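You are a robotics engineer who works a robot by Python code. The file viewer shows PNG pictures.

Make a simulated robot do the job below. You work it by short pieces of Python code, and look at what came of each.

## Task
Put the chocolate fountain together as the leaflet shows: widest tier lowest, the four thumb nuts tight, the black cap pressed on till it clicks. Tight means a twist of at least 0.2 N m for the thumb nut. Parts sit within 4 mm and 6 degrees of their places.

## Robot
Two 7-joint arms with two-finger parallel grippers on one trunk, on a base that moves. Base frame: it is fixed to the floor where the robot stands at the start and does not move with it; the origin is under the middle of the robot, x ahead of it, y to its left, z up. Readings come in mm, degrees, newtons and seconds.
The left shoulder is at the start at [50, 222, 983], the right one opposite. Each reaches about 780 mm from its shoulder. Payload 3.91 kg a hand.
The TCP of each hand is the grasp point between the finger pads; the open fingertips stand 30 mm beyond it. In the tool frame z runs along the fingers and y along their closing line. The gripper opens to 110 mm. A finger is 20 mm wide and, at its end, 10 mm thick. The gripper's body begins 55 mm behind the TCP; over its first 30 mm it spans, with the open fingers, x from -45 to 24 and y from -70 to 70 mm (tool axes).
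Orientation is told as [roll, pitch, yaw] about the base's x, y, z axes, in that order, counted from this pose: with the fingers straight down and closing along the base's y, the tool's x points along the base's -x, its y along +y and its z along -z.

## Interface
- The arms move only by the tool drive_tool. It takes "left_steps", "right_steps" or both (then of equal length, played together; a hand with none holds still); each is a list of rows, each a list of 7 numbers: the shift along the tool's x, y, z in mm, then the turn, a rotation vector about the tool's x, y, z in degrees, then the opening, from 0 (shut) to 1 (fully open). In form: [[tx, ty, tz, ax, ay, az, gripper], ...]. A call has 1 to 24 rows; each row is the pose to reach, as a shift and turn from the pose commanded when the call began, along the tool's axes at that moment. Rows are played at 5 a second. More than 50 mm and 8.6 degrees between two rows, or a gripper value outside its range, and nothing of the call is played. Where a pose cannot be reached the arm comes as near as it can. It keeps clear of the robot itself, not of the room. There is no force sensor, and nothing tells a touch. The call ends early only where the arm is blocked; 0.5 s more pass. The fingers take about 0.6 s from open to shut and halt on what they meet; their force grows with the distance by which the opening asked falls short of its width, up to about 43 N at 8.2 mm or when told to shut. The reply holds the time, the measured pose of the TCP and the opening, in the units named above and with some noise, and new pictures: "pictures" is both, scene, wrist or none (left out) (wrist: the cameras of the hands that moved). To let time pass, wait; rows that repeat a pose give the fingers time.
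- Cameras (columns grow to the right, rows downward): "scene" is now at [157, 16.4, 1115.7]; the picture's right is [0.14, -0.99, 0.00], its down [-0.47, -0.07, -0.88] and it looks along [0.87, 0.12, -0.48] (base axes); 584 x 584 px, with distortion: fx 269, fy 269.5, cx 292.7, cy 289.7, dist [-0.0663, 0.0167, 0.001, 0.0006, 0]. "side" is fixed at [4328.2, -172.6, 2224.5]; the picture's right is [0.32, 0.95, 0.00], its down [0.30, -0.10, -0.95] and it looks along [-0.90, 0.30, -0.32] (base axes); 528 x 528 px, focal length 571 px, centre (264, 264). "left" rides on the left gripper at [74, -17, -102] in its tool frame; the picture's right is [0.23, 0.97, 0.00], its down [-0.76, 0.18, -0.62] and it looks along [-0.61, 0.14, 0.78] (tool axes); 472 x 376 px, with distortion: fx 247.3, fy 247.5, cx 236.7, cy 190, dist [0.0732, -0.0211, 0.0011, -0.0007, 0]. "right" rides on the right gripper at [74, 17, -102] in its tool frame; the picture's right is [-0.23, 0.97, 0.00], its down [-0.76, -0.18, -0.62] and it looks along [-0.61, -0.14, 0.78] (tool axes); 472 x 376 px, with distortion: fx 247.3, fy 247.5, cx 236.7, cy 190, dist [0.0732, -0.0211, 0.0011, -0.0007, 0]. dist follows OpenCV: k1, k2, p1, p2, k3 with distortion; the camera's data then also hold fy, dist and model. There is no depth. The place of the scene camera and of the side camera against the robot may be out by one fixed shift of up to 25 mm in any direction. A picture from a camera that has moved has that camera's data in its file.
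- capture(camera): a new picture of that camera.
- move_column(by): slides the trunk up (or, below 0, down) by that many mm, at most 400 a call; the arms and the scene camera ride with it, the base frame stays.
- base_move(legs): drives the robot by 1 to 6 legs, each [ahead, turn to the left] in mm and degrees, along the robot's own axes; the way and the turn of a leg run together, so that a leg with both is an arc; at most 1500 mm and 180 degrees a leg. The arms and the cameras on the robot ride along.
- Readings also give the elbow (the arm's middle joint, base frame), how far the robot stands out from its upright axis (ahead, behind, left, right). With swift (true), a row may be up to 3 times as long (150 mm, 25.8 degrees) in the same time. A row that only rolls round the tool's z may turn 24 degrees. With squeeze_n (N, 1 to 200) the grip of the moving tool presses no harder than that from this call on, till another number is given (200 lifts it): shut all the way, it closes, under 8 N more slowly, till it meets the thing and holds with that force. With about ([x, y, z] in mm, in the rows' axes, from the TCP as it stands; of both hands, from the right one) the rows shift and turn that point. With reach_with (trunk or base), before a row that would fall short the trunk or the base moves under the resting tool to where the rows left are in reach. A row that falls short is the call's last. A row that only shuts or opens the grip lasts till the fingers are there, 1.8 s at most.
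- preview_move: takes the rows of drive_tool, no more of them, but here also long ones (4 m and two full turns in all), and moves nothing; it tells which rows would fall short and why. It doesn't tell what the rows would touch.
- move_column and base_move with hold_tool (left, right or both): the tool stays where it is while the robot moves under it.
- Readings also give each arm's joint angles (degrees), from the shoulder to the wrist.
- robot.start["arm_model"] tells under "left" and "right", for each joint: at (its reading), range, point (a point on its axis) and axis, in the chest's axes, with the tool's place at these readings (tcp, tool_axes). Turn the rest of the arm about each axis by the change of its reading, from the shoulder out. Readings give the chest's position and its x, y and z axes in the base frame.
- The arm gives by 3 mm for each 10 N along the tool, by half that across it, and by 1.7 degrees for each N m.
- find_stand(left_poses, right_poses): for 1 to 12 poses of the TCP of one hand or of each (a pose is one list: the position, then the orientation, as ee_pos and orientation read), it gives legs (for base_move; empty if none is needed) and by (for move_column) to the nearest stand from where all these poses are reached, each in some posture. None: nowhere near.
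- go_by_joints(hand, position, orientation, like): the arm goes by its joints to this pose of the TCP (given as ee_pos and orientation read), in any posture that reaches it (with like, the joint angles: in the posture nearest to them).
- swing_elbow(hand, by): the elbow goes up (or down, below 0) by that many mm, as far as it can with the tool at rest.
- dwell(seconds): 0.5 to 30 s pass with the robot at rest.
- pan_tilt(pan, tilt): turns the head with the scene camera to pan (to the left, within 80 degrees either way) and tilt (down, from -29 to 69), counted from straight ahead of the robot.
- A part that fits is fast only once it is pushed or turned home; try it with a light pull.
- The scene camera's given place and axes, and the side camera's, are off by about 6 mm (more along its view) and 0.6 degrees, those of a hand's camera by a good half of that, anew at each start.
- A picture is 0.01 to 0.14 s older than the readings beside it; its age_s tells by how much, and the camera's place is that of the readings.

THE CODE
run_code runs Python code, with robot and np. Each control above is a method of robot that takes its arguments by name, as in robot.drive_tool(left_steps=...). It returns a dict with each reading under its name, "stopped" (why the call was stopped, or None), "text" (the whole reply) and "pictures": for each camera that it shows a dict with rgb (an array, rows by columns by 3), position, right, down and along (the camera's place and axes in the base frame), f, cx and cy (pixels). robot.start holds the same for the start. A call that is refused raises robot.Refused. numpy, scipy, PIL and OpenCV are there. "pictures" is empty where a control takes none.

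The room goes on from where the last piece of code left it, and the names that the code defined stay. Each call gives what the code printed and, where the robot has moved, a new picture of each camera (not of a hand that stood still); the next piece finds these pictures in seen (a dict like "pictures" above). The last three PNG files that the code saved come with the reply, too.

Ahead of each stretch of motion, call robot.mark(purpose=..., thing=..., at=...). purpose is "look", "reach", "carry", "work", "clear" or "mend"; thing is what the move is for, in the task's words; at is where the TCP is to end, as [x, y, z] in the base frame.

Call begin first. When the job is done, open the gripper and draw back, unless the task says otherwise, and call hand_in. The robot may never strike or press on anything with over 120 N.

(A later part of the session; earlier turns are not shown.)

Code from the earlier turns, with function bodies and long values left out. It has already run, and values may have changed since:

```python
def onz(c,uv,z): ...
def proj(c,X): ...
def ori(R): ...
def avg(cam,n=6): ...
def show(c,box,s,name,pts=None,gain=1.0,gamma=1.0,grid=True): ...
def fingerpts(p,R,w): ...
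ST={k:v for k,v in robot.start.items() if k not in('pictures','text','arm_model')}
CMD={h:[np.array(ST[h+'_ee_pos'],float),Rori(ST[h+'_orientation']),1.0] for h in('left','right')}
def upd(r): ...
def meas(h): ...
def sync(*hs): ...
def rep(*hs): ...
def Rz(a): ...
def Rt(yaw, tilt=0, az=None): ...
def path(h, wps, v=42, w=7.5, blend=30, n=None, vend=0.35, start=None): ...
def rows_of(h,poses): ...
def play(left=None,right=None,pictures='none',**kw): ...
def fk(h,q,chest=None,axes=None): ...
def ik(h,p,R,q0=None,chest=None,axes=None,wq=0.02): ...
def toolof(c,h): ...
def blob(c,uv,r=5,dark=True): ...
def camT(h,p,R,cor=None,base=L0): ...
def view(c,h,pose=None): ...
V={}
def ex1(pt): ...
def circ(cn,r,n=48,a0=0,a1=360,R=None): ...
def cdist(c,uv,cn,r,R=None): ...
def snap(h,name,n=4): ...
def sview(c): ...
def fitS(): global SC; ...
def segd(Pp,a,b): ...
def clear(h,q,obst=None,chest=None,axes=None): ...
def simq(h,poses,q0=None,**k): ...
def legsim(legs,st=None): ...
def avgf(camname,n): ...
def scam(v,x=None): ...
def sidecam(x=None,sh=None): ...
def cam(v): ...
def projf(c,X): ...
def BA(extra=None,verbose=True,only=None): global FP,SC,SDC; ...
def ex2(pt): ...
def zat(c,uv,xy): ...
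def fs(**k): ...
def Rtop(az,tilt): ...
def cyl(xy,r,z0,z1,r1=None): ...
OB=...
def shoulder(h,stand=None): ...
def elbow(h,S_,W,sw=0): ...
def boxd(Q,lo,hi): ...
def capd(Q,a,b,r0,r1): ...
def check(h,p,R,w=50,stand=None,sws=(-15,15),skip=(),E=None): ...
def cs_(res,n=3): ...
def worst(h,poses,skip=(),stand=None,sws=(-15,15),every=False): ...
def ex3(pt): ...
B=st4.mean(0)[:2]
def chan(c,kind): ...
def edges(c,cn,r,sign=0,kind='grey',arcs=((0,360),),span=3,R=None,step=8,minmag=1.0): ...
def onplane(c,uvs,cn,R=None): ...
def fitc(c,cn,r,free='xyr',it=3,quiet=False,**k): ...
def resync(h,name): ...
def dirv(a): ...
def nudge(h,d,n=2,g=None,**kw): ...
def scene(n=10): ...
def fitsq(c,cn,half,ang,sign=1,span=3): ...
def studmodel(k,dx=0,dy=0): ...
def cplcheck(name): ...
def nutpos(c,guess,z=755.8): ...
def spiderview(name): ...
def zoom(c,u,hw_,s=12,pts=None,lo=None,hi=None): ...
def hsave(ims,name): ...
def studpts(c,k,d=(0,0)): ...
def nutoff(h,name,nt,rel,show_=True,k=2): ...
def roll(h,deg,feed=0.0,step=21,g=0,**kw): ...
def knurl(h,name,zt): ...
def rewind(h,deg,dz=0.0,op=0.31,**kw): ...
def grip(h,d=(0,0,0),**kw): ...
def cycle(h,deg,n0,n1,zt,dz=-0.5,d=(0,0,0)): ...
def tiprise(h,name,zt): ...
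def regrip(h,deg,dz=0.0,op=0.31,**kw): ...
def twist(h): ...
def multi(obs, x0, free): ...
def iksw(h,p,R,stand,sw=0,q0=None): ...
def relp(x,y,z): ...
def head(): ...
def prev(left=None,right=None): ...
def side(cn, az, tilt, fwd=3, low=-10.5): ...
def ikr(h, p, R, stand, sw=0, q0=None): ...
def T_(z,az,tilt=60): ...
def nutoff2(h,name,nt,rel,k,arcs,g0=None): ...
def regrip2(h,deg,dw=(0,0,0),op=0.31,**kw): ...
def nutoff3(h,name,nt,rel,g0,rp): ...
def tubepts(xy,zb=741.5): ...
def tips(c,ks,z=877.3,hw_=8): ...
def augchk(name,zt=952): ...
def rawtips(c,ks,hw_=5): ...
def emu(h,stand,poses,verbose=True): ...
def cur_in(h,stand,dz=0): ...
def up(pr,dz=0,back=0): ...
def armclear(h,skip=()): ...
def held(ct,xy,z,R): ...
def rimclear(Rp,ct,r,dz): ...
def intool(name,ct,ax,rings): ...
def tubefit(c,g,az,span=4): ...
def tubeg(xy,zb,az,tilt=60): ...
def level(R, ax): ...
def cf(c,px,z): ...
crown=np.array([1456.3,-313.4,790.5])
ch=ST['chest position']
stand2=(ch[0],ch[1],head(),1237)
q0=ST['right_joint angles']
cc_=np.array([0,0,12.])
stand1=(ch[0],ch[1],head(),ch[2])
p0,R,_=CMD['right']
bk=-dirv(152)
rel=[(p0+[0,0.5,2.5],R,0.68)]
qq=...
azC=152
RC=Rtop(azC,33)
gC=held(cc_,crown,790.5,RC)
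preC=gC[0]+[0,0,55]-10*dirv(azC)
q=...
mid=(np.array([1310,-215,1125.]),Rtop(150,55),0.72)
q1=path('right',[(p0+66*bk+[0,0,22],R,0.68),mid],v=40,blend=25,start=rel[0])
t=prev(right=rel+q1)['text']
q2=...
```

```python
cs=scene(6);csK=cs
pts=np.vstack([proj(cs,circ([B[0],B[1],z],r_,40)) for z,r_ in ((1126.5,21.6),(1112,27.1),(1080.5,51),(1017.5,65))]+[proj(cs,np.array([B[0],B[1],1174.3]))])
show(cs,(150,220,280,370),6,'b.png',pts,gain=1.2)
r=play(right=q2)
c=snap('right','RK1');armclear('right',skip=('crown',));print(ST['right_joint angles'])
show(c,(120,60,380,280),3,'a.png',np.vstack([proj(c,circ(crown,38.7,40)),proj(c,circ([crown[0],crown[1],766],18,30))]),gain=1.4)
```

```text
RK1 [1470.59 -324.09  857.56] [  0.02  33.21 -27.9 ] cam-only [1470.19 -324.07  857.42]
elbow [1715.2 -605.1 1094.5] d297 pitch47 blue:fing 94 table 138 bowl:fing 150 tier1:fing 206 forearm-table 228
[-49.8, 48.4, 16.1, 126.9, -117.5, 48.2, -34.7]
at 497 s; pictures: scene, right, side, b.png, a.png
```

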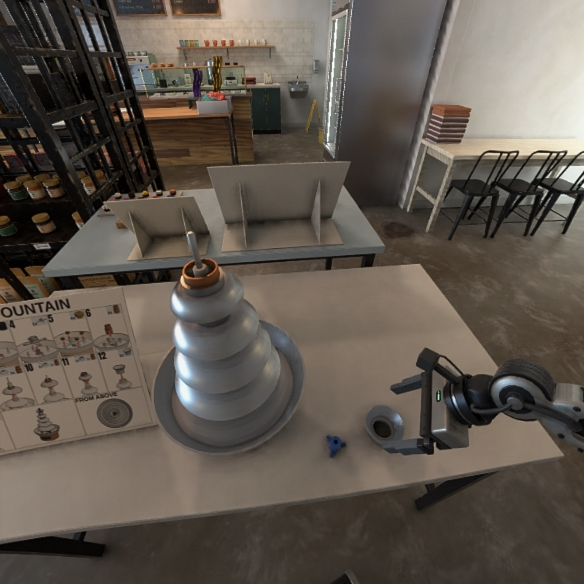

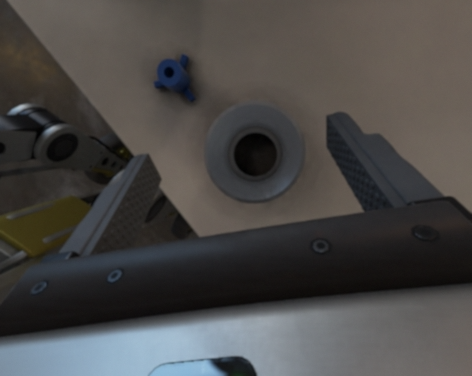

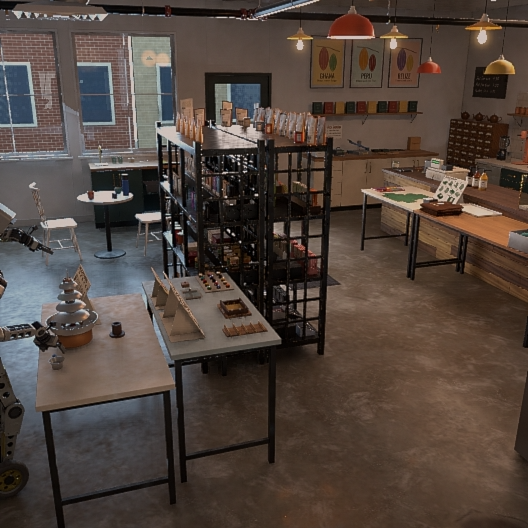

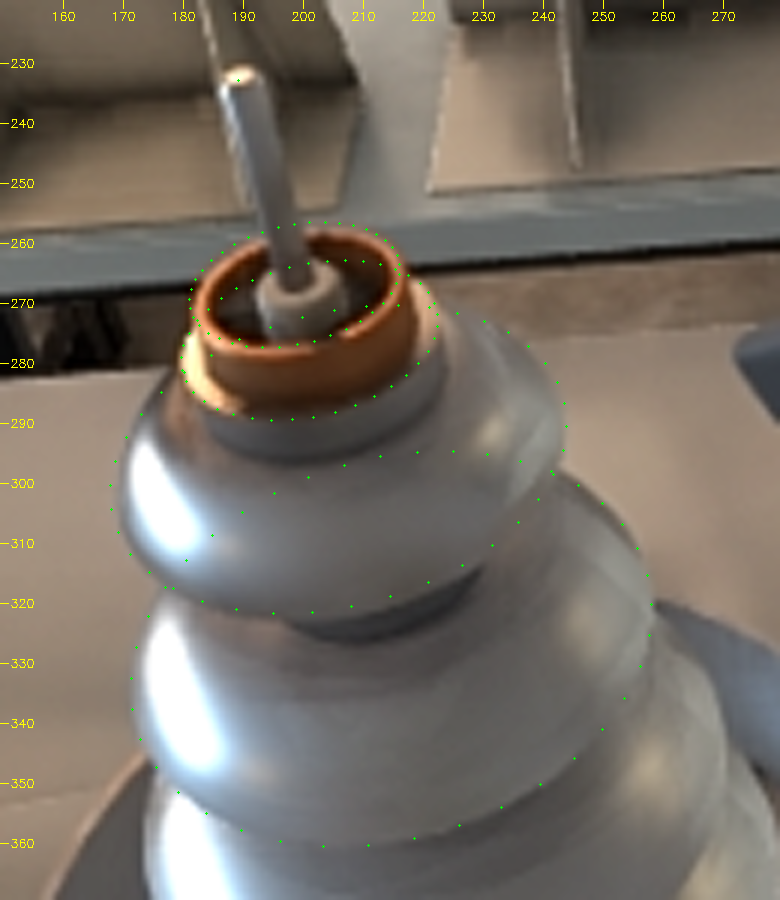

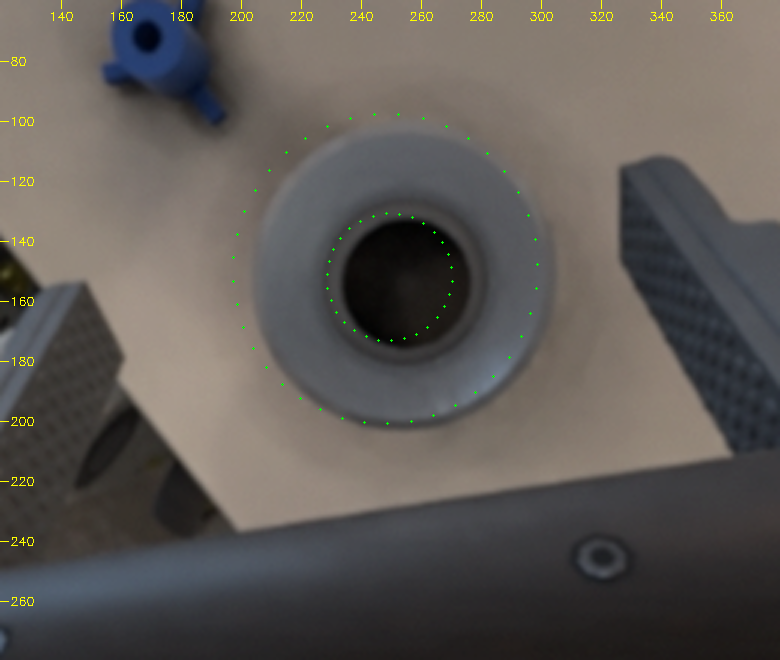

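```python
show(c,(190,90,320,220),6,'a.png',gain=2.0)
c0=onz(c,(254.5,152.5),784)
for z in (780,785,790):
    k0=onz(c,(254.5,152.5),z)
    x=fitc(c,k0,38.7,sign=0,kind='grey',span=2.5,free='xyr',arcs=((152+90,152+270),(152-60,152+60)),step=6)
h0=onz(c,(255,154),760)
for z in (755,760,765): xh=fitc(c,onz(c,(255,154),z),18,sign=1,span=3,free='xyr',step=8)
show(c,(190,90,320,220),6,'b.png',np.vstack([x[2],xh[2]]),gain=2.0)
```

```text
circle [1460.14 -311.    780.  ] r 37.89 n 31 rms 0.10
circle [1460.38 -310.87  785.  ] r 39.86 n 37 rms 0.19
circle [1460.75 -310.76  790.  ] r 38.84 n 37 rms 0.18
circle [1460.25 -310.95  755.  ] r 19.21 n 45 rms 0.09
circle [1460.58 -310.85  760.  ] r 18.79 n 45 rms 0.09
circle [1460.91 -310.76  765.  ] r 18.36 n 45 rms 0.08
at 497 s; pictures: a.png, b.png
```

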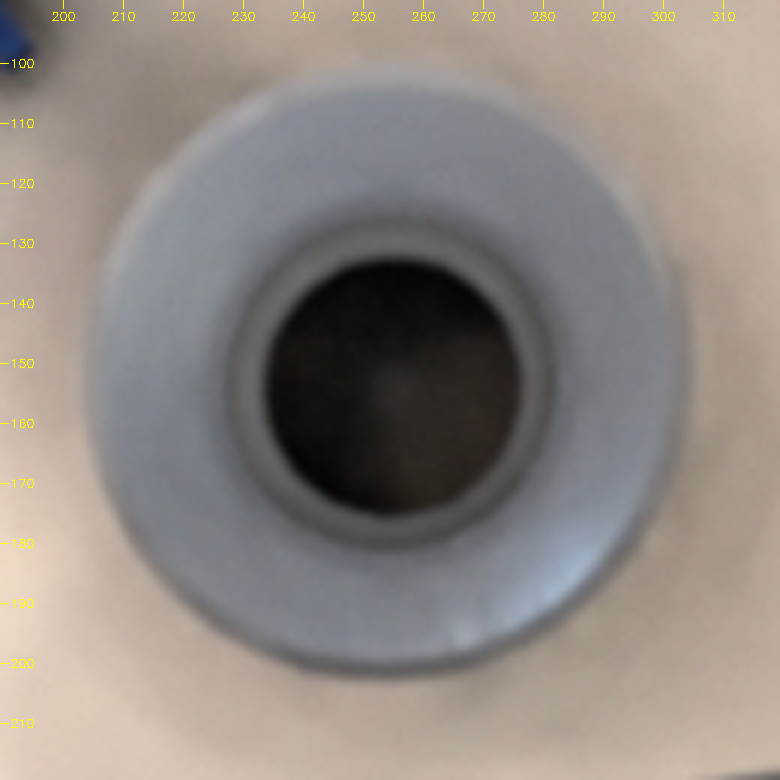

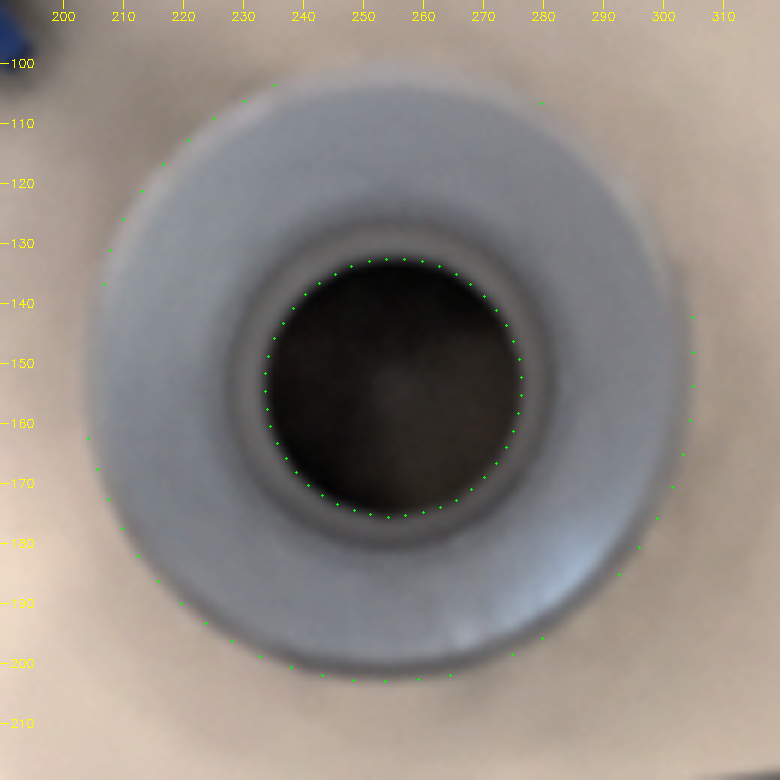

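```python
cs=scene(6)
im=show(cs,(320,400,410,465),9,'a.png',np.vstack([proj(cs,circ([1460.5,-310.9,784],40,40)),proj(cs,circ([1460.5,-310.9,760],18.8,20))]),gain=1.3)
show(c,(145,45,205,110),12,'b.png',gain=2.2)
for z in (760,765,770): print(z,onz(c,(168.7,72),z))
```

```text
760 [1357.16 -325.49  760.  ]
765 [1359.82 -325.06  765.  ]
770 [1362.49 -324.63  770.  ]
at 497 s; pictures: a.png, b.png
```

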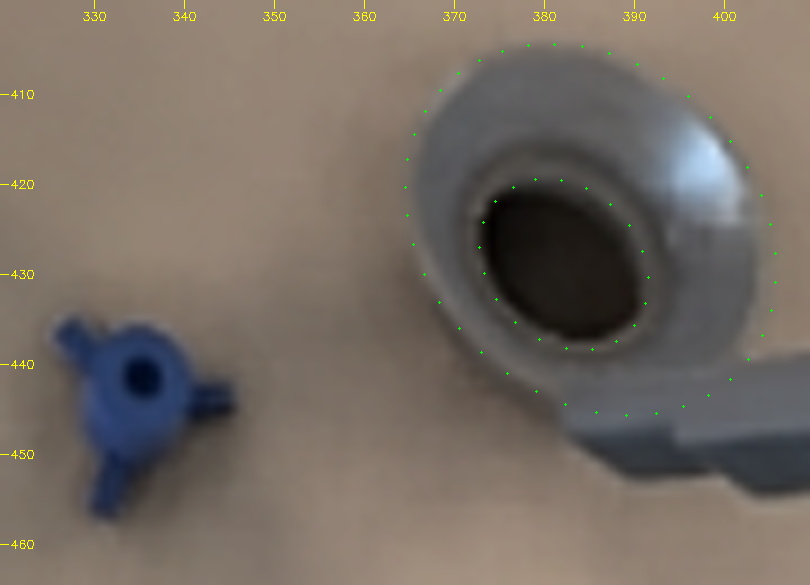

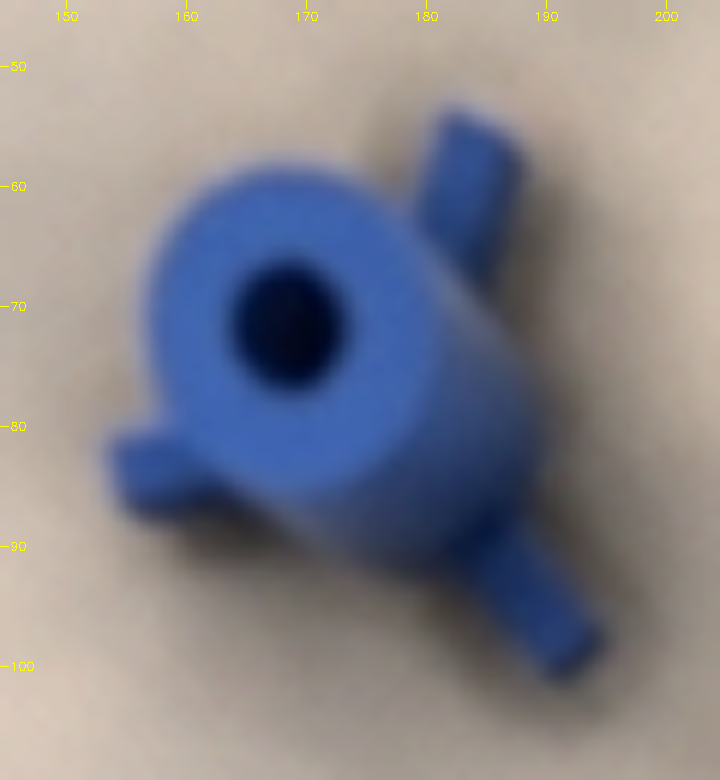

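```python
crown=np.array([1460.5,-310.9,784.]);blue=np.array([1359.6,-324.9,764.5])
resync('right','RK1')
gC=held(cc_,crown,784,RC)
qq=path('right',[(gC[0]+[0,0,22],RC,0.92),(gC[0],RC,0.88)],v=24,blend=12)
r=play(right=qq)
c=snap('right','RK2');v=V['RK2']
hl=fitc(c,[crown[0],crown[1],760],18.8,sign=1,span=4,free='xyr',step=8)[0]
cur=v['R'].T@(np.array([hl[0],hl[1],784])-v['p']);print(cur,cc_)
show(c,(120,60,380,280),3,'a.png',np.vstack([proj(c,circ([hl[0],hl[1],784],40,40)),proj(c,circ(hl,18.8,30))]),gain=1.6)
```

```text
RK2 [1466.23 -313.56  794.09] [ -0.3   32.57 -28.02] cam-only [1465.46 -313.52  794.07]
circle [1461.06 -310.48  760.  ] r 18.69 n 45 rms 0.05
[-0.36  0.36 11.73] [ 0.  0. 12.]
at 499 s; pictures: scene, right, side, a.png
```

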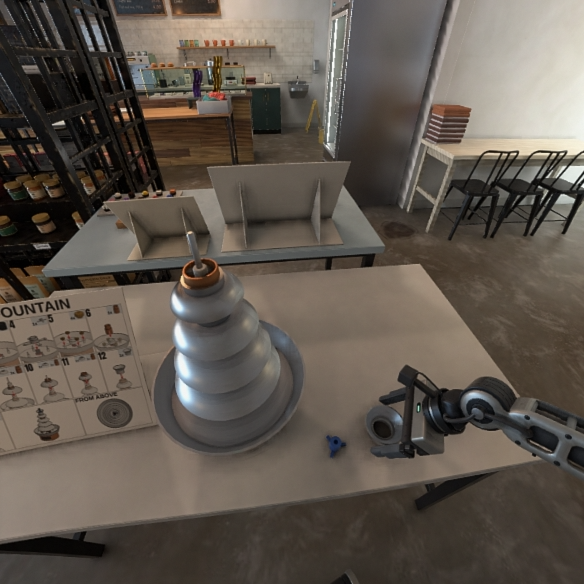

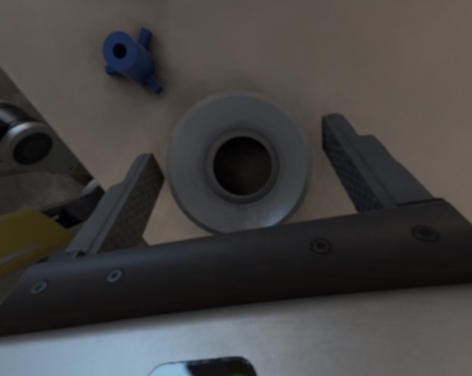

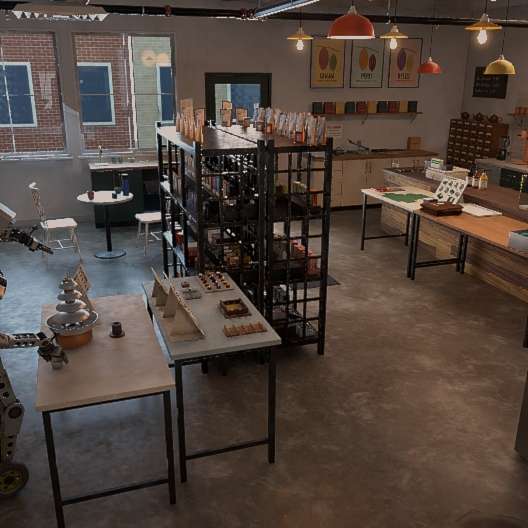

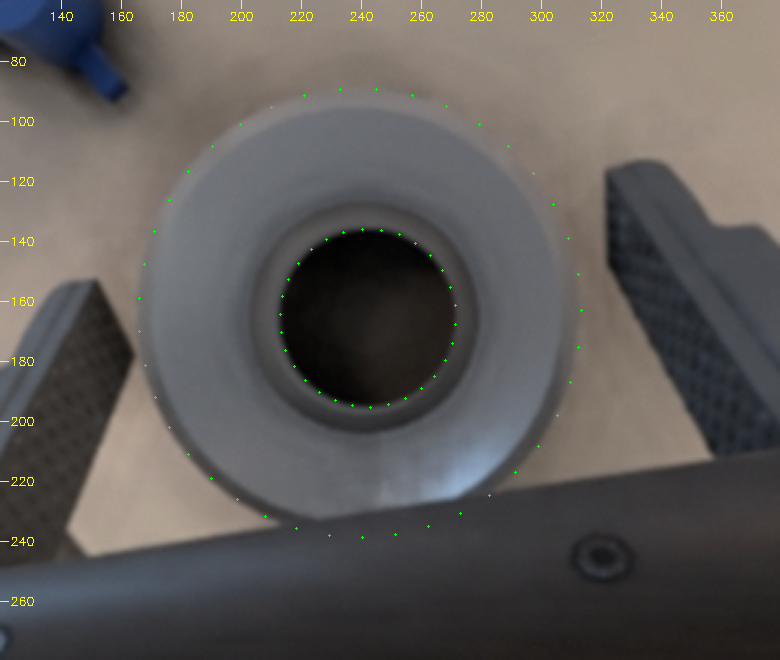

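```python
r=grip('right',(-0.2,0.3,0))
print(ST['right_width'])
c=snap('right','RK3');v=V['RK3']
hl,rh,_=fitc(c,[crown[0],crown[1],760],18.8,sign=1,span=4,free='xyr',step=8)
ck=v['R'].T@(np.array([hl[0],hl[1],784])-v['p']);ax=v['R'].T@np.array([0,0,1.]);print(ck,ax)
show(c,(120,60,380,280),3,'a.png',proj(c,intool('RK3',ck,ax,[(40,0),(18.7,-24),(24,-24)])),gain=1.6)
ft=ck-42.5*ax
OB.pop('crown',None)
R1=level(Rtop(152,33),ax);p0=CMD['right'][0]
qq=path('right',[(p0+[0,0,70],None,0),([1395,-235,1030],Rtop(152,33),0),([1310,-205,1215],Rtop(152,33),0),([1250,-215,1258],Rtop(152,33),0),(*held(ft,B,1196,R1),0)],v=44,blend=45)
worst('right',qq,sws=(-40,0));t=prev(right=qq+[(*held(ft,B,1112,R1),0)])['text'];print(t)
for p,R,g in qq: b=p+R@ft;print(b.round(0),round(np.hypot(*(b[:2]-B[:2]))))
```

```text
77.5
RK3 [1466.76 -312.56  794.21] [ -0.34  32.5  -28.14] cam-only [1466.33 -312.01  794.21]
circle [1461.62 -309.38  760.  ] r 18.67 n 45 rms 0.06
[-0.39  0.45 11.85] [ 0.54 -0.01 -0.84]
d 263..381 pitch 108 | auger2:fing 43@15 blue:fing 71@0 tube4:fing 92@15 table 100@0 tier4:fing 101@9
PREVIEW every row is in reach
every row is in reach
[1461. -310.  766.] 306
[1459. -308.  807.] 303
[1447. -295.  843.] 288
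[1432. -278.  878.] 270
[1417. -262.  913.] 252
[1402. -245.  948.] 234
[1386. -231.  984.] 218
[1369. -224. 1021.] 200
[1352. -218. 1059.] 183
[1335. -212. 1096.] 166
[1318. -206. 1133.] 149
[1295. -204. 1167.] 127
[1263. -208. 1191.] 95
[1226. -213. 1202.] 57
[1186. -217. 1198.] 16
[1169. -218. 1196.] 0
at 500 s; pictures: scene, right, side, a.png
```

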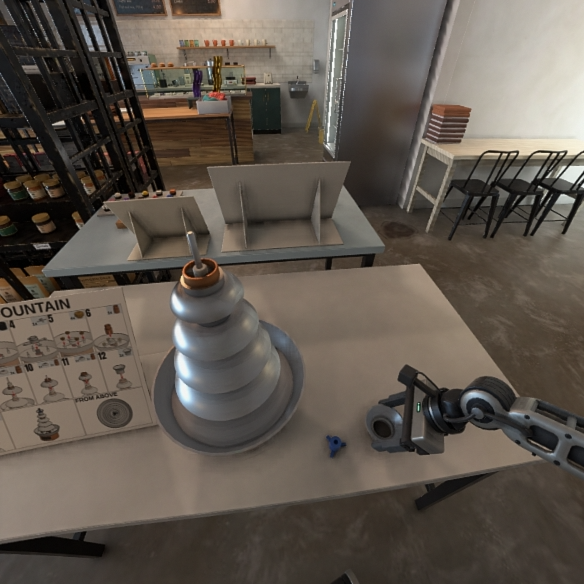

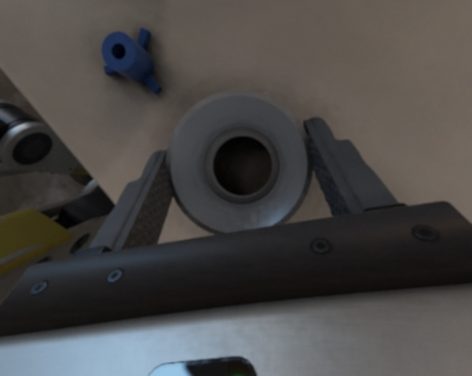

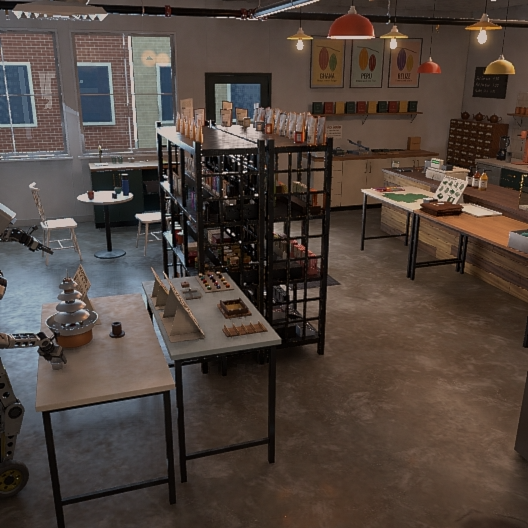

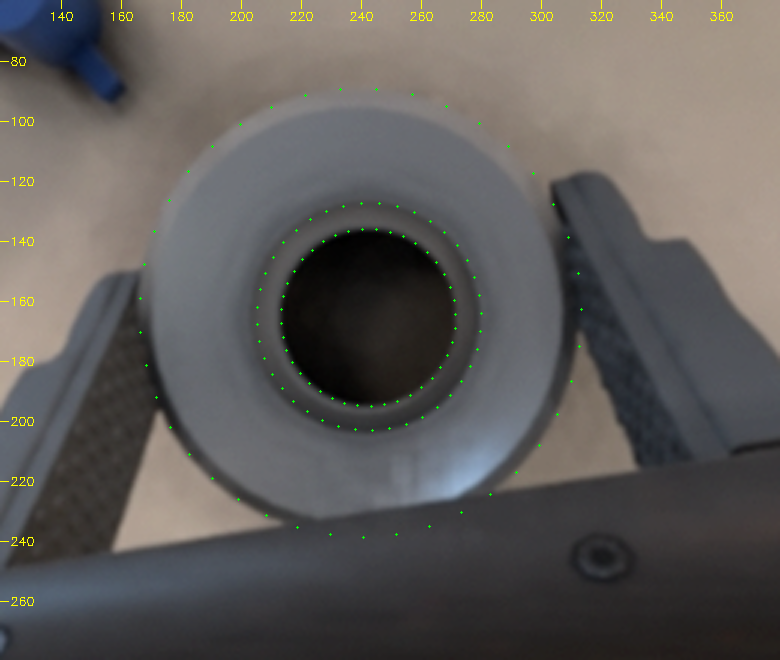

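```python
robot.mark(purpose='carry',thing='crown',at=[float(x) for x in held(ft,B,1112,R1)[0]])
r=play(right=qq)
c=snap('right','RK4');v=V['RK4'];b=v['p']+v['R']@ft;print(ST['right_width'],b,v['R']@ax,ST['right_joint angles'],ST['chest position'])
show(c,(150,80,330,250),5,'a.png',np.vstack([proj(c,intool('RK4',ck,ax,[(40,0),(18.7,-24),(24,-24)])),proj(c,np.array([B[0],B[1],1174.3])),proj(c,circ([B[0],B[1],1126.5],21.6,30))]),gain=1.3)
cs=scene(3);show(cs,(120,130,280,330),4,'b.png',np.vstack([proj(cs,intool('RK4',ck,ax,[(40,0),(27,-42.5)]))]),gain=1.2)
```

```text
RK4 [1175.35 -218.91 1246.38] [ -0.29  32.47 -28.09] cam-only [1175.7  -218.53 1246.37]
77.5 [1170.25 -215.71 1193.67] [-0. -0.  1.] [86.7, 28.6, -51.7, 107.2, -99.6, 98.3, 29.5] [1263.2, -663.9, 1239.8]
at 503 s; pictures: scene, right, side, a.png, b.png
```

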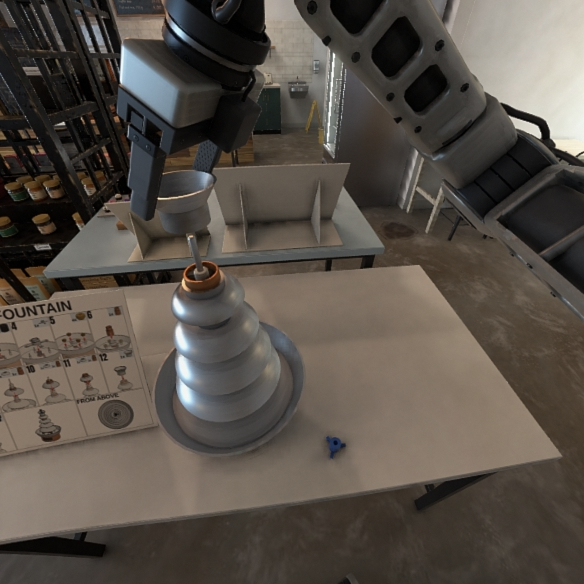

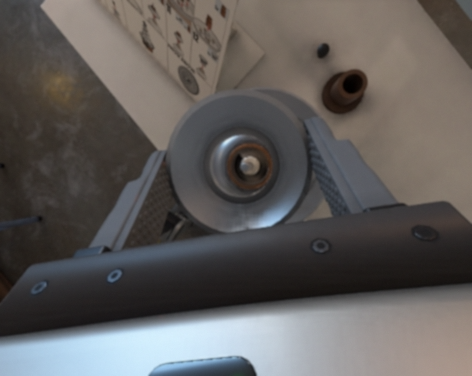

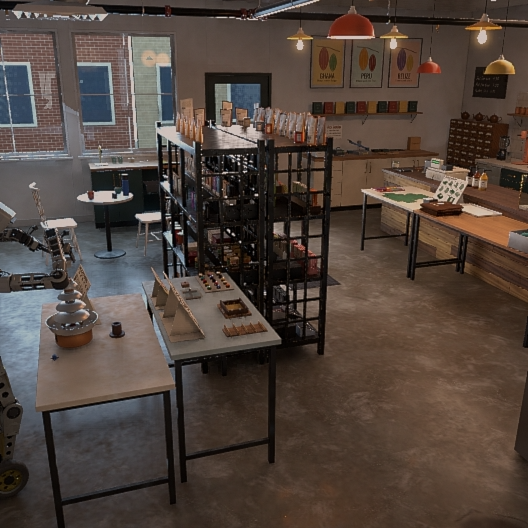

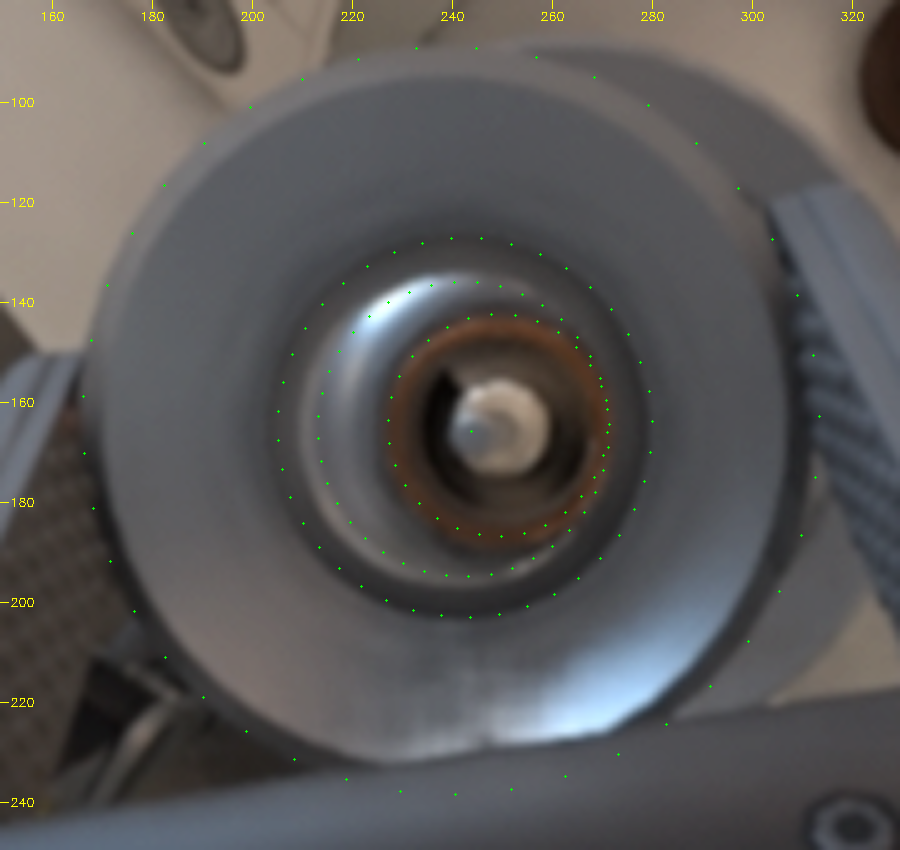

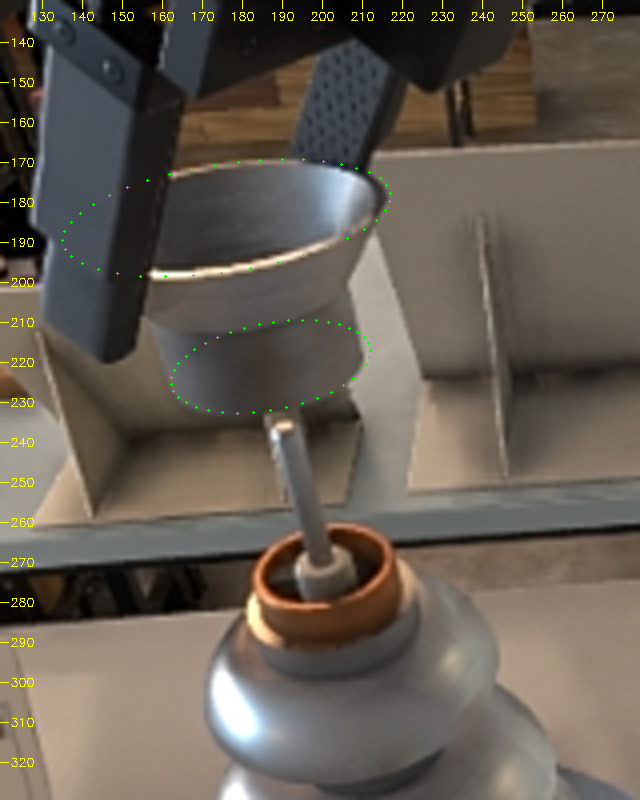

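```python
c=snap('right','RK4');resync('right','RK4')
qq=path('right',[(*held(ft,B,1134,R1),0)],v=22)
r=play(right=qq)
c=snap('right','RK5');v=V['RK5'];b=v['p']+v['R']@ft;print(ST['right_width'],b,v['R']@ax,CMD['right'][0]+CMD['right'][1]@ft)
show(c,(190,115,295,220),8,'a.png',np.vstack([proj(c,intool('RK5',ck,ax,[(18.7,-24),(24,-24)])),proj(c,np.array([B[0],B[1],1174.3])),proj(c,circ([B[0],B[1],1126.5],19.7,30))]),gain=1.6)
cs=scene(4);show(cs,(150,205,250,305),8,'b.png',np.vstack([proj(cs,intool('RK5',ck,ax,[(40,0),(27,-42.5)])),proj(cs,circ([B[0],B[1],1126.5],21.6,30)),proj(cs,circ([B[0],B[1],1112],27.1,30))]),gain=1.2)
```

```text
RK4 [1175.35 -218.91 1246.38] [ -0.29  32.47 -28.09] cam-only [1175.7  -218.53 1246.37]
RK5 [1173.23 -221.44 1186.53] [ -0.82  32.25 -28.46] cam-only [1172.86 -220.87 1186.86]
77.5 [1168.11 -218.69 1133.8 ] [-0.    0.01  1.  ] [1169.22 -218.15 1134.  ]
at 505 s; pictures: scene, right, side, a.png, b.png
```

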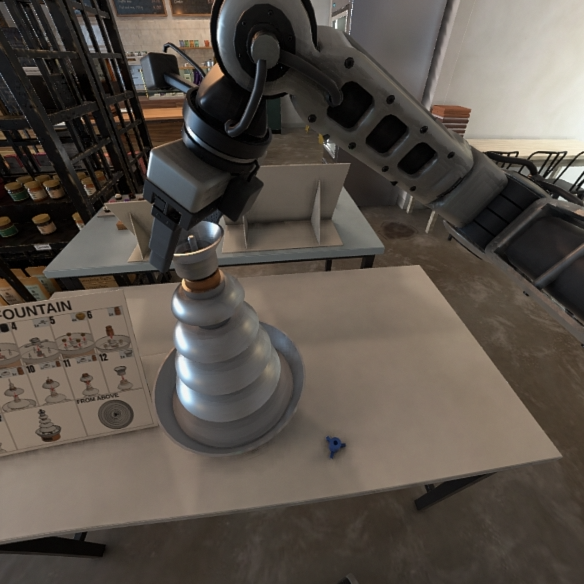

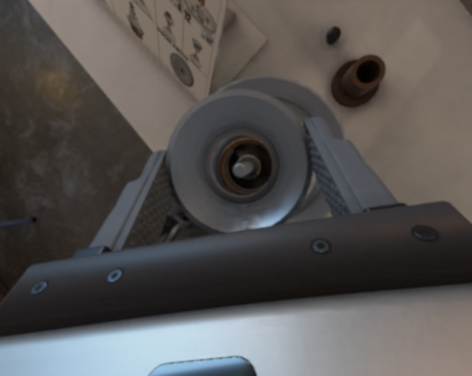

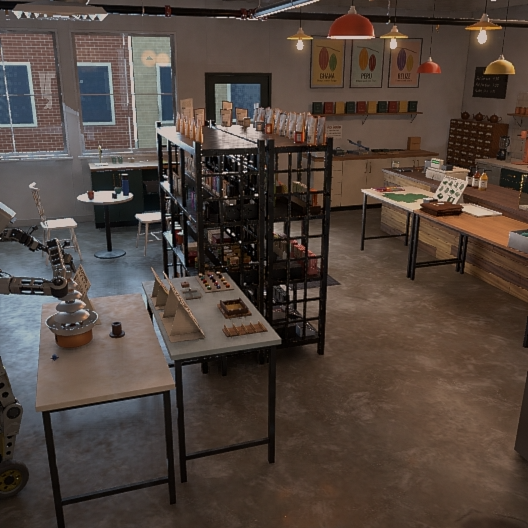

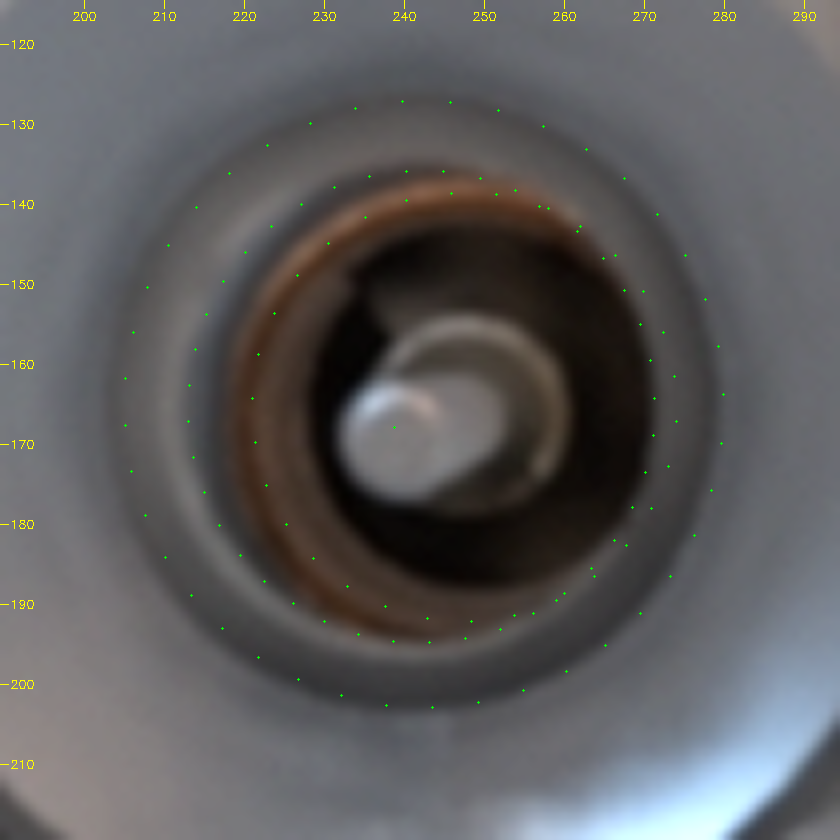

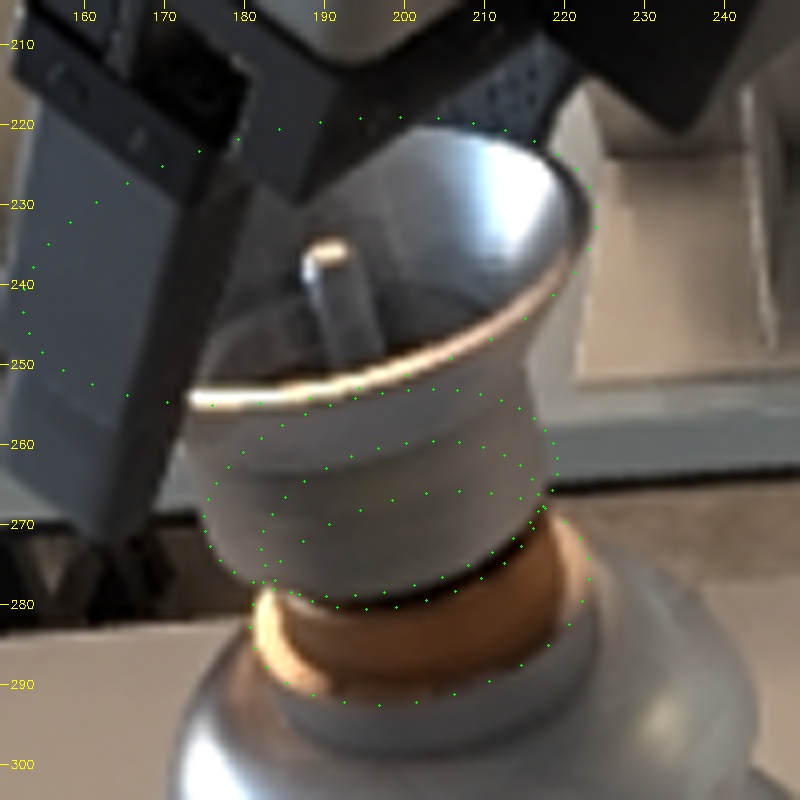

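```python
ck=np.array([-0.39,0.0,11.85]);ft=ck-42.5*ax;b=v['p']+v['R']@ft
core=onz(c,(247.8,166.3),1126.5);print('core',core,'foot',b)
sp=fitc(c,[B[0],B[1],1126.5],21.6,sign=-1,kind='warm',span=2.5,free='xy',arcs=((170,320),),step=6)
ledge=v['p']+v['R']@(ck-23.5*ax)
hl=fitc(c,ledge,19.9,sign=-1,span=2,free='xyr',arcs=((200,350),),step=6);print(ledge)
rm=fitc(c,v['p']+v['R']@ck,37.5,sign=1,span=2.5,free='xyr',arcs=((100,200),),step=5);print(v['p']+v['R']@ck)
show(c,(190,115,295,220),8,'a.png',np.vstack([sp[2],hl[2]]),gain=1.6)
```

```text
core [1169.87 -218.02 1126.5 ] foot [1167.9  -219.08 1133.8 ]
circle [1169.78 -218.91 1126.5 ] r 21.60 n 25 rms 0.52
circle [1167.5  -218.68 1152.8 ] r 20.72 n 25 rms 0.26
[1167.89 -218.93 1152.8 ]
circle [1167.76 -218.66 1176.3 ] r 37.00 n 20 rms 0.05
[1167.88 -218.73 1176.3 ]
at 505 s; pictures: a.png
```

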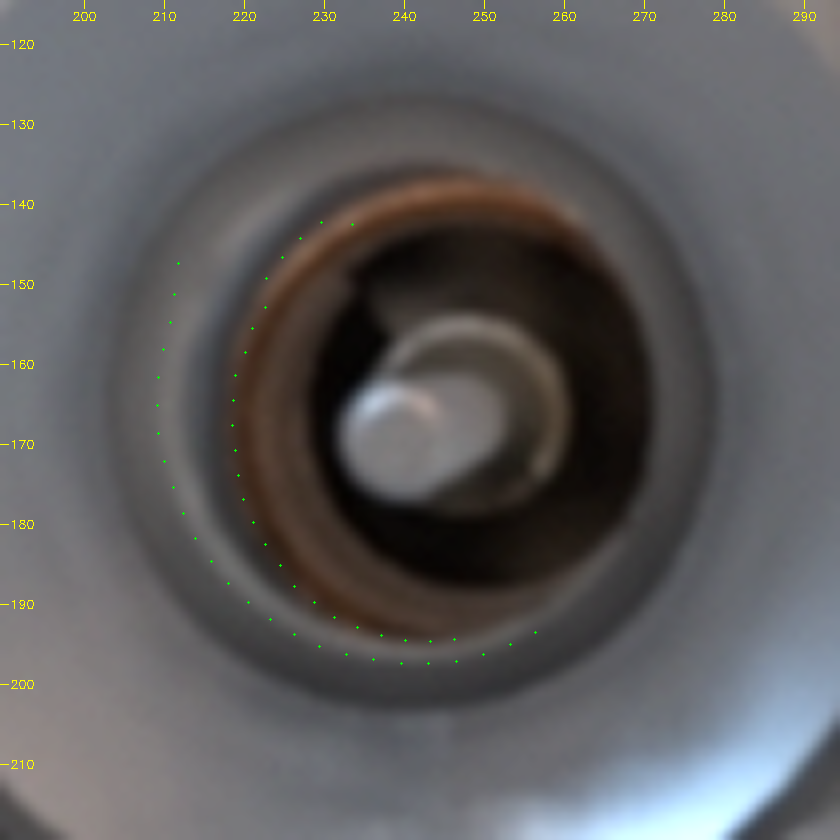

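```python
p0,R,_=CMD['right'];p0=p0+np.array([1.5,0.7,0])
zs=[1.5,3.5,6,8.5,12,17,21,23.5]
r=play(right=[(p0-[0,0,z],R,0) for z in zs])
c=snap('right','RK6');v=V['RK6'];b=v['p']+v['R']@ft;print(ST['right_width'],b,v['R']@ax,CMD['right'][0]+CMD['right'][1]@ft)
show(c,(150,80,330,250),5,'a.png',np.vstack([proj(c,intool('RK6',ck,ax,[(40,0),(24,-24)]))]),gain=1.6)
cs=scene(4);show(cs,(150,215,250,315),8,'b.png',np.vstack([proj(cs,intool('RK6',ck,ax,[(40,0),(27,-42.5)]))]),gain=1.2)
```

```text
RK6 [1175.26 -219.17 1165.94] [ -0.57  32.49 -28.38] cam-only [1175.01 -219.65 1166.28]
77.4 [1169.83 -216.54 1113.24] [0. 0. 1.] [1170.51 -217.85 1110.5 ]
at 506 s; pictures: scene, right, side, a.png, b.png
```

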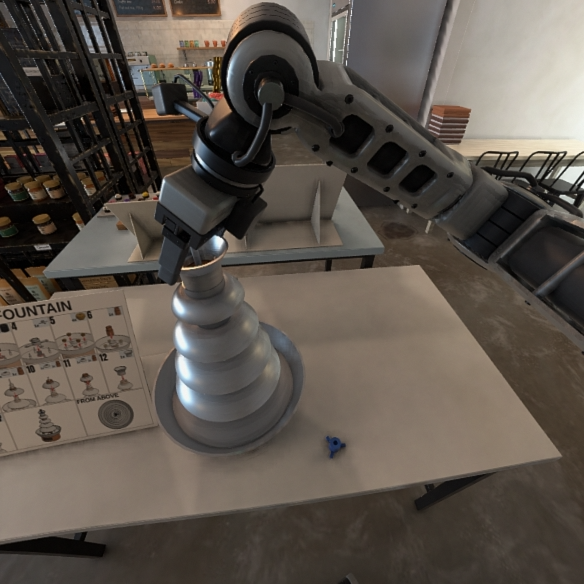

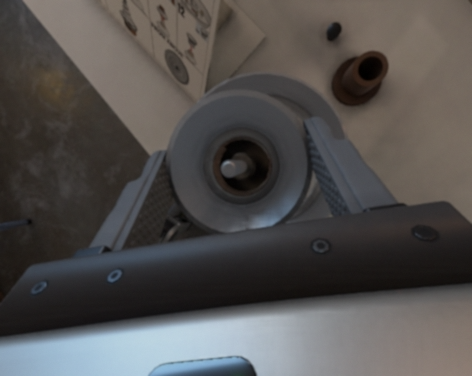

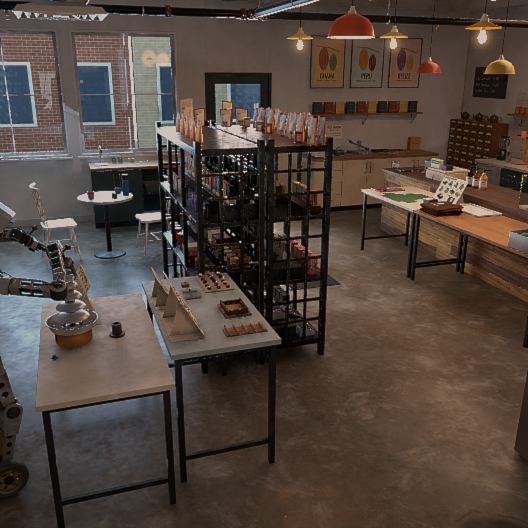

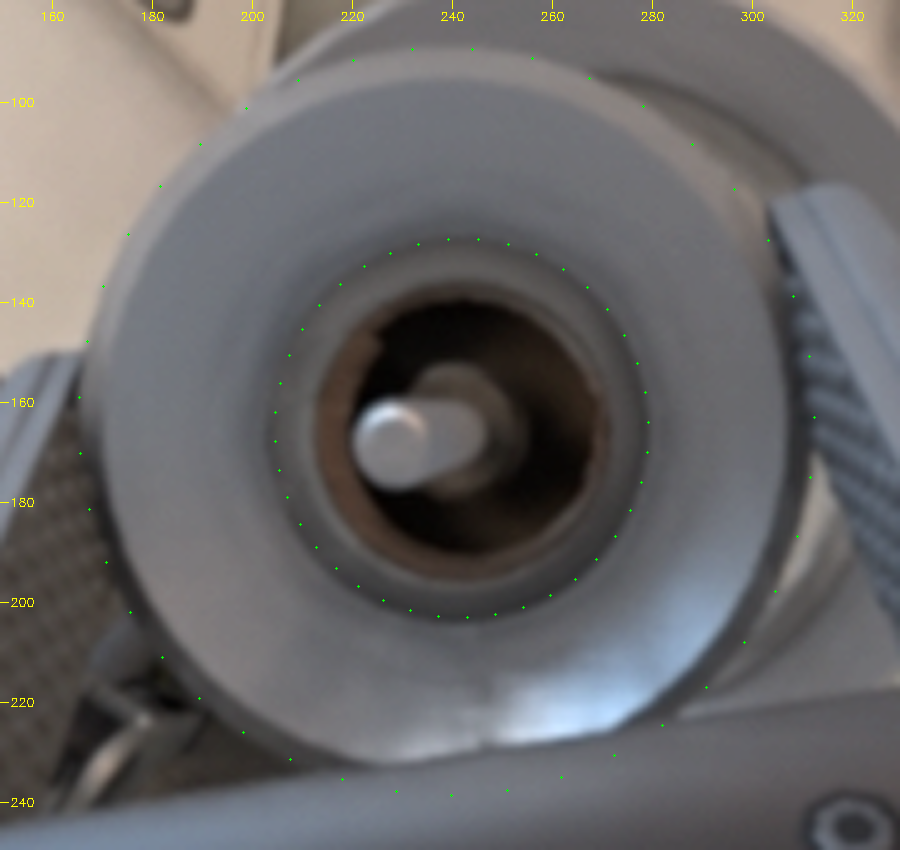

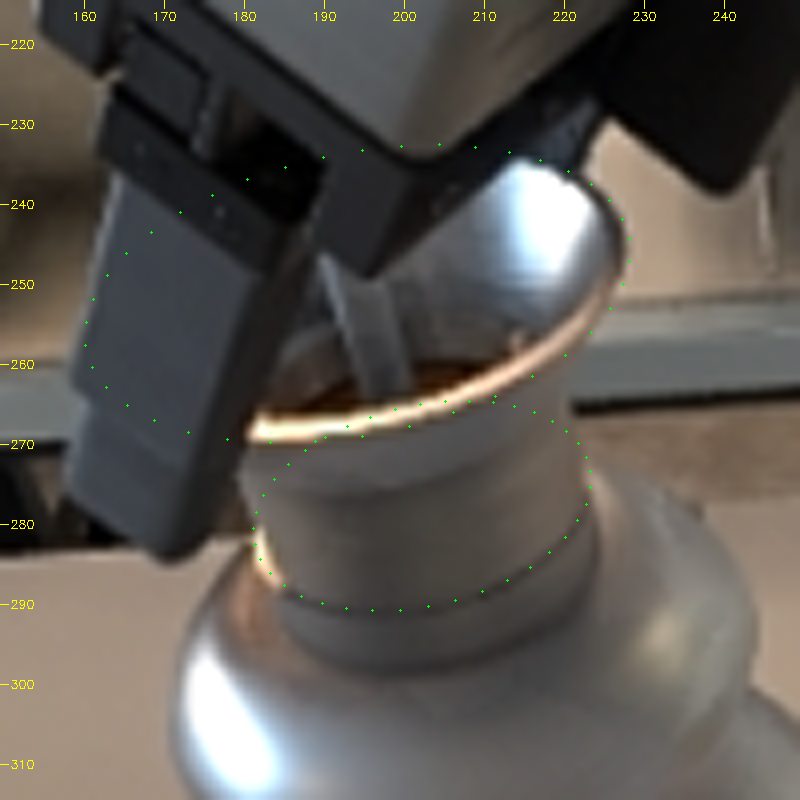

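```python
OB['crownT']=np.r_[cyl(B,27,1112,1131),cyl(B,27,1131,1155,40)]
OB['blue']=np.r_[cyl(blue,11,741.5,764.5),np.array([blue*[1,1,0]+rr*dirv(a)+[0,0,747] for a in(0,120,240) for rr in(14,18,23)])]
p0,R,_=CMD['right'];bk=-dirv(152)
rel=[(p0+[0,0,2.5],R,0.88)]
azL=152;gL=side(blue,azL,33,-5,-14);preL=gL[0]+[0,0,42]
print(gL[1].T@(blue-gL[0]))
qq=path('right',[(p0+72*bk+[0,0,14],R,0.88),([1320,-222,1125],R,0.8),([1385,-232,1010],Rtop(152,33),0.6),([1392,-300,890],gL[1],0.45),(preL,gL[1],0.4)],v=44,blend=35,start=rel[0])
worst('right',rel+qq+[(gL[0],gL[1],0.36)],sws=(-40,0),every=True);t=prev(right=rel+qq+[(gL[0],gL[1],0.36)])['text'];print(t)
```

```text
[ 1.82  0.   20.98]
0 [1176. -221. 1166.] d351 pitch101 crownT:fing 8 tube4:fing 27 tier4:fing 31
1 [1199. -233. 1170.] d330 pitch102 crownT:fing 9 tube4:fing 34 auger2:fing 38
2 [1236. -250. 1174.] d299 pitch104 crownT:fing 27 tube4:fing 53 auger2:fing 56
3 [1271. -242. 1157.] d287 pitch102 crownT:fing 43 tier4:fing 58 tube4:fing 58
4 [1306. -228. 1134.] d285 pitch99 tier4:fing 60 crownT:fing 73 tube4:fing 77
5 [1333. -224. 1103.] d279 pitch95 tier4:fing 73 tier3:fing 88 tube4:fing 98
6 [1354. -227. 1065.] d273 pitch91 tier3:fing 85 tier4:fing 101 tier2:fing 111
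7 [1375. -231. 1027.] d274 pitch86 tier2:fing 102 tier3:fing 103 bowl:fing 122
8 [1386. -244.  990.] d272 pitch82 bowl:fing 94 tier2:fing 104 tier1:fing 115
9 [1388. -265.  952.] d268 pitch77 bowl:fing 69 tier1:fing 104 tier2:fing 114
10 [1391. -286.  914.] d271 pitch71 bowl:fing 58 tier1:fing 109 blue:fing 119
11 [1387. -306.  876.] d282 pitch64 bowl:fing 66 blue:fing 81 tier1:fing 122
12 [1376. -324.  838.] d299 pitch56 blue:fing 44 bowl:fing 84 tier2:cam 118
13 [1371. -331.  823.] d307 pitch53 blue:fing 30 bowl:cam 82 table 104
14 [1371. -331.  781.] d343 pitch47 blue:fing 6 bowl:cam 57 table 62
d 268..351 pitch 104 | blue:fing 6@14 crownT:fing 8@0 tube4:fing 27@0 tier4:fing 31@0 auger2:fing 31@0
PREVIEW every row is in reach
every row is in reach
at 506 s; pictures: scene, side
```

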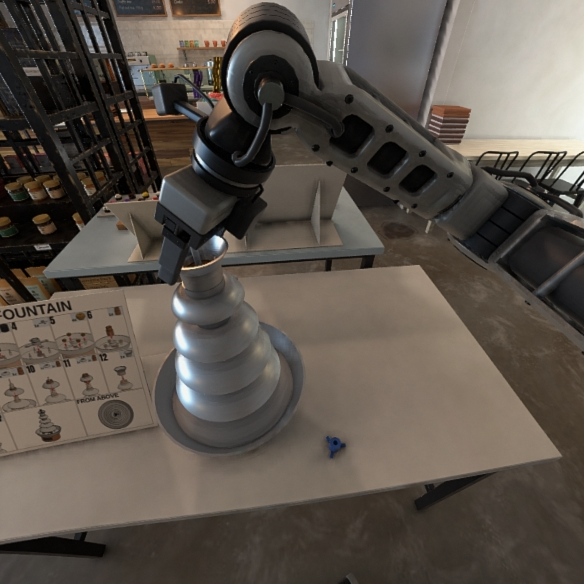

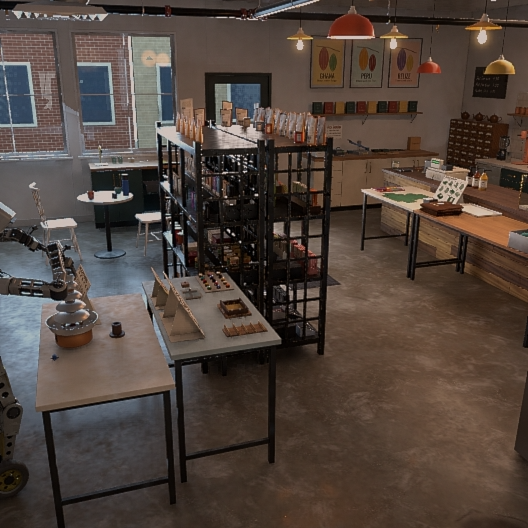

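```python
robot.mark(purpose='clear',thing='crown',at=[float(x) for x in p0+72*bk+[0,0,14]])
r=play(right=rel)
robot.mark(purpose='reach',thing='blue bush',at=[float(x) for x in gL[0]])
r=play(right=qq)
c=snap('right','RL1');armclear('right',skip=('blue',));print(ST['right_joint angles'])
u=proj(c,blue);print(u)
hb=fitc(c,blue,4.3,sign=1,span=3,free='xyr',step=15)
ob=fitc(c,hb[0],11,sign=-1,kind='blue',span=2,free='xyr',step=10)
show(c,(200,110,300,210),8,'a.png',np.vstack([hb[2],ob[2]]),gain=2)
cs=scene(4);show(cs,(150,215,260,335),7,'b.png',gain=1.2)
```

```text
RL1 [1371.89 -333.91  824.92] [ -0.35  32.91 -28.37] cam-only [1372.59 -333.72  824.24]
elbow [1711.1 -431.9 1128.2] d303 pitch30 bowl:cam 85 table 106 tier2:cam 116 tier1:cam 118 forearm-table 196
[10.5, 70.6, -66.5, 125.7, -161.4, 33.7, 31.6]
[245.77 153.05]
circle [1359.28 -324.61  764.5 ] r 4.02 n 24 rms 0.43
circle [1359.47 -324.63  764.5 ] r 11.04 n 36 rms 0.15
at 510 s; pictures: scene, right, side, a.png, b.png
```

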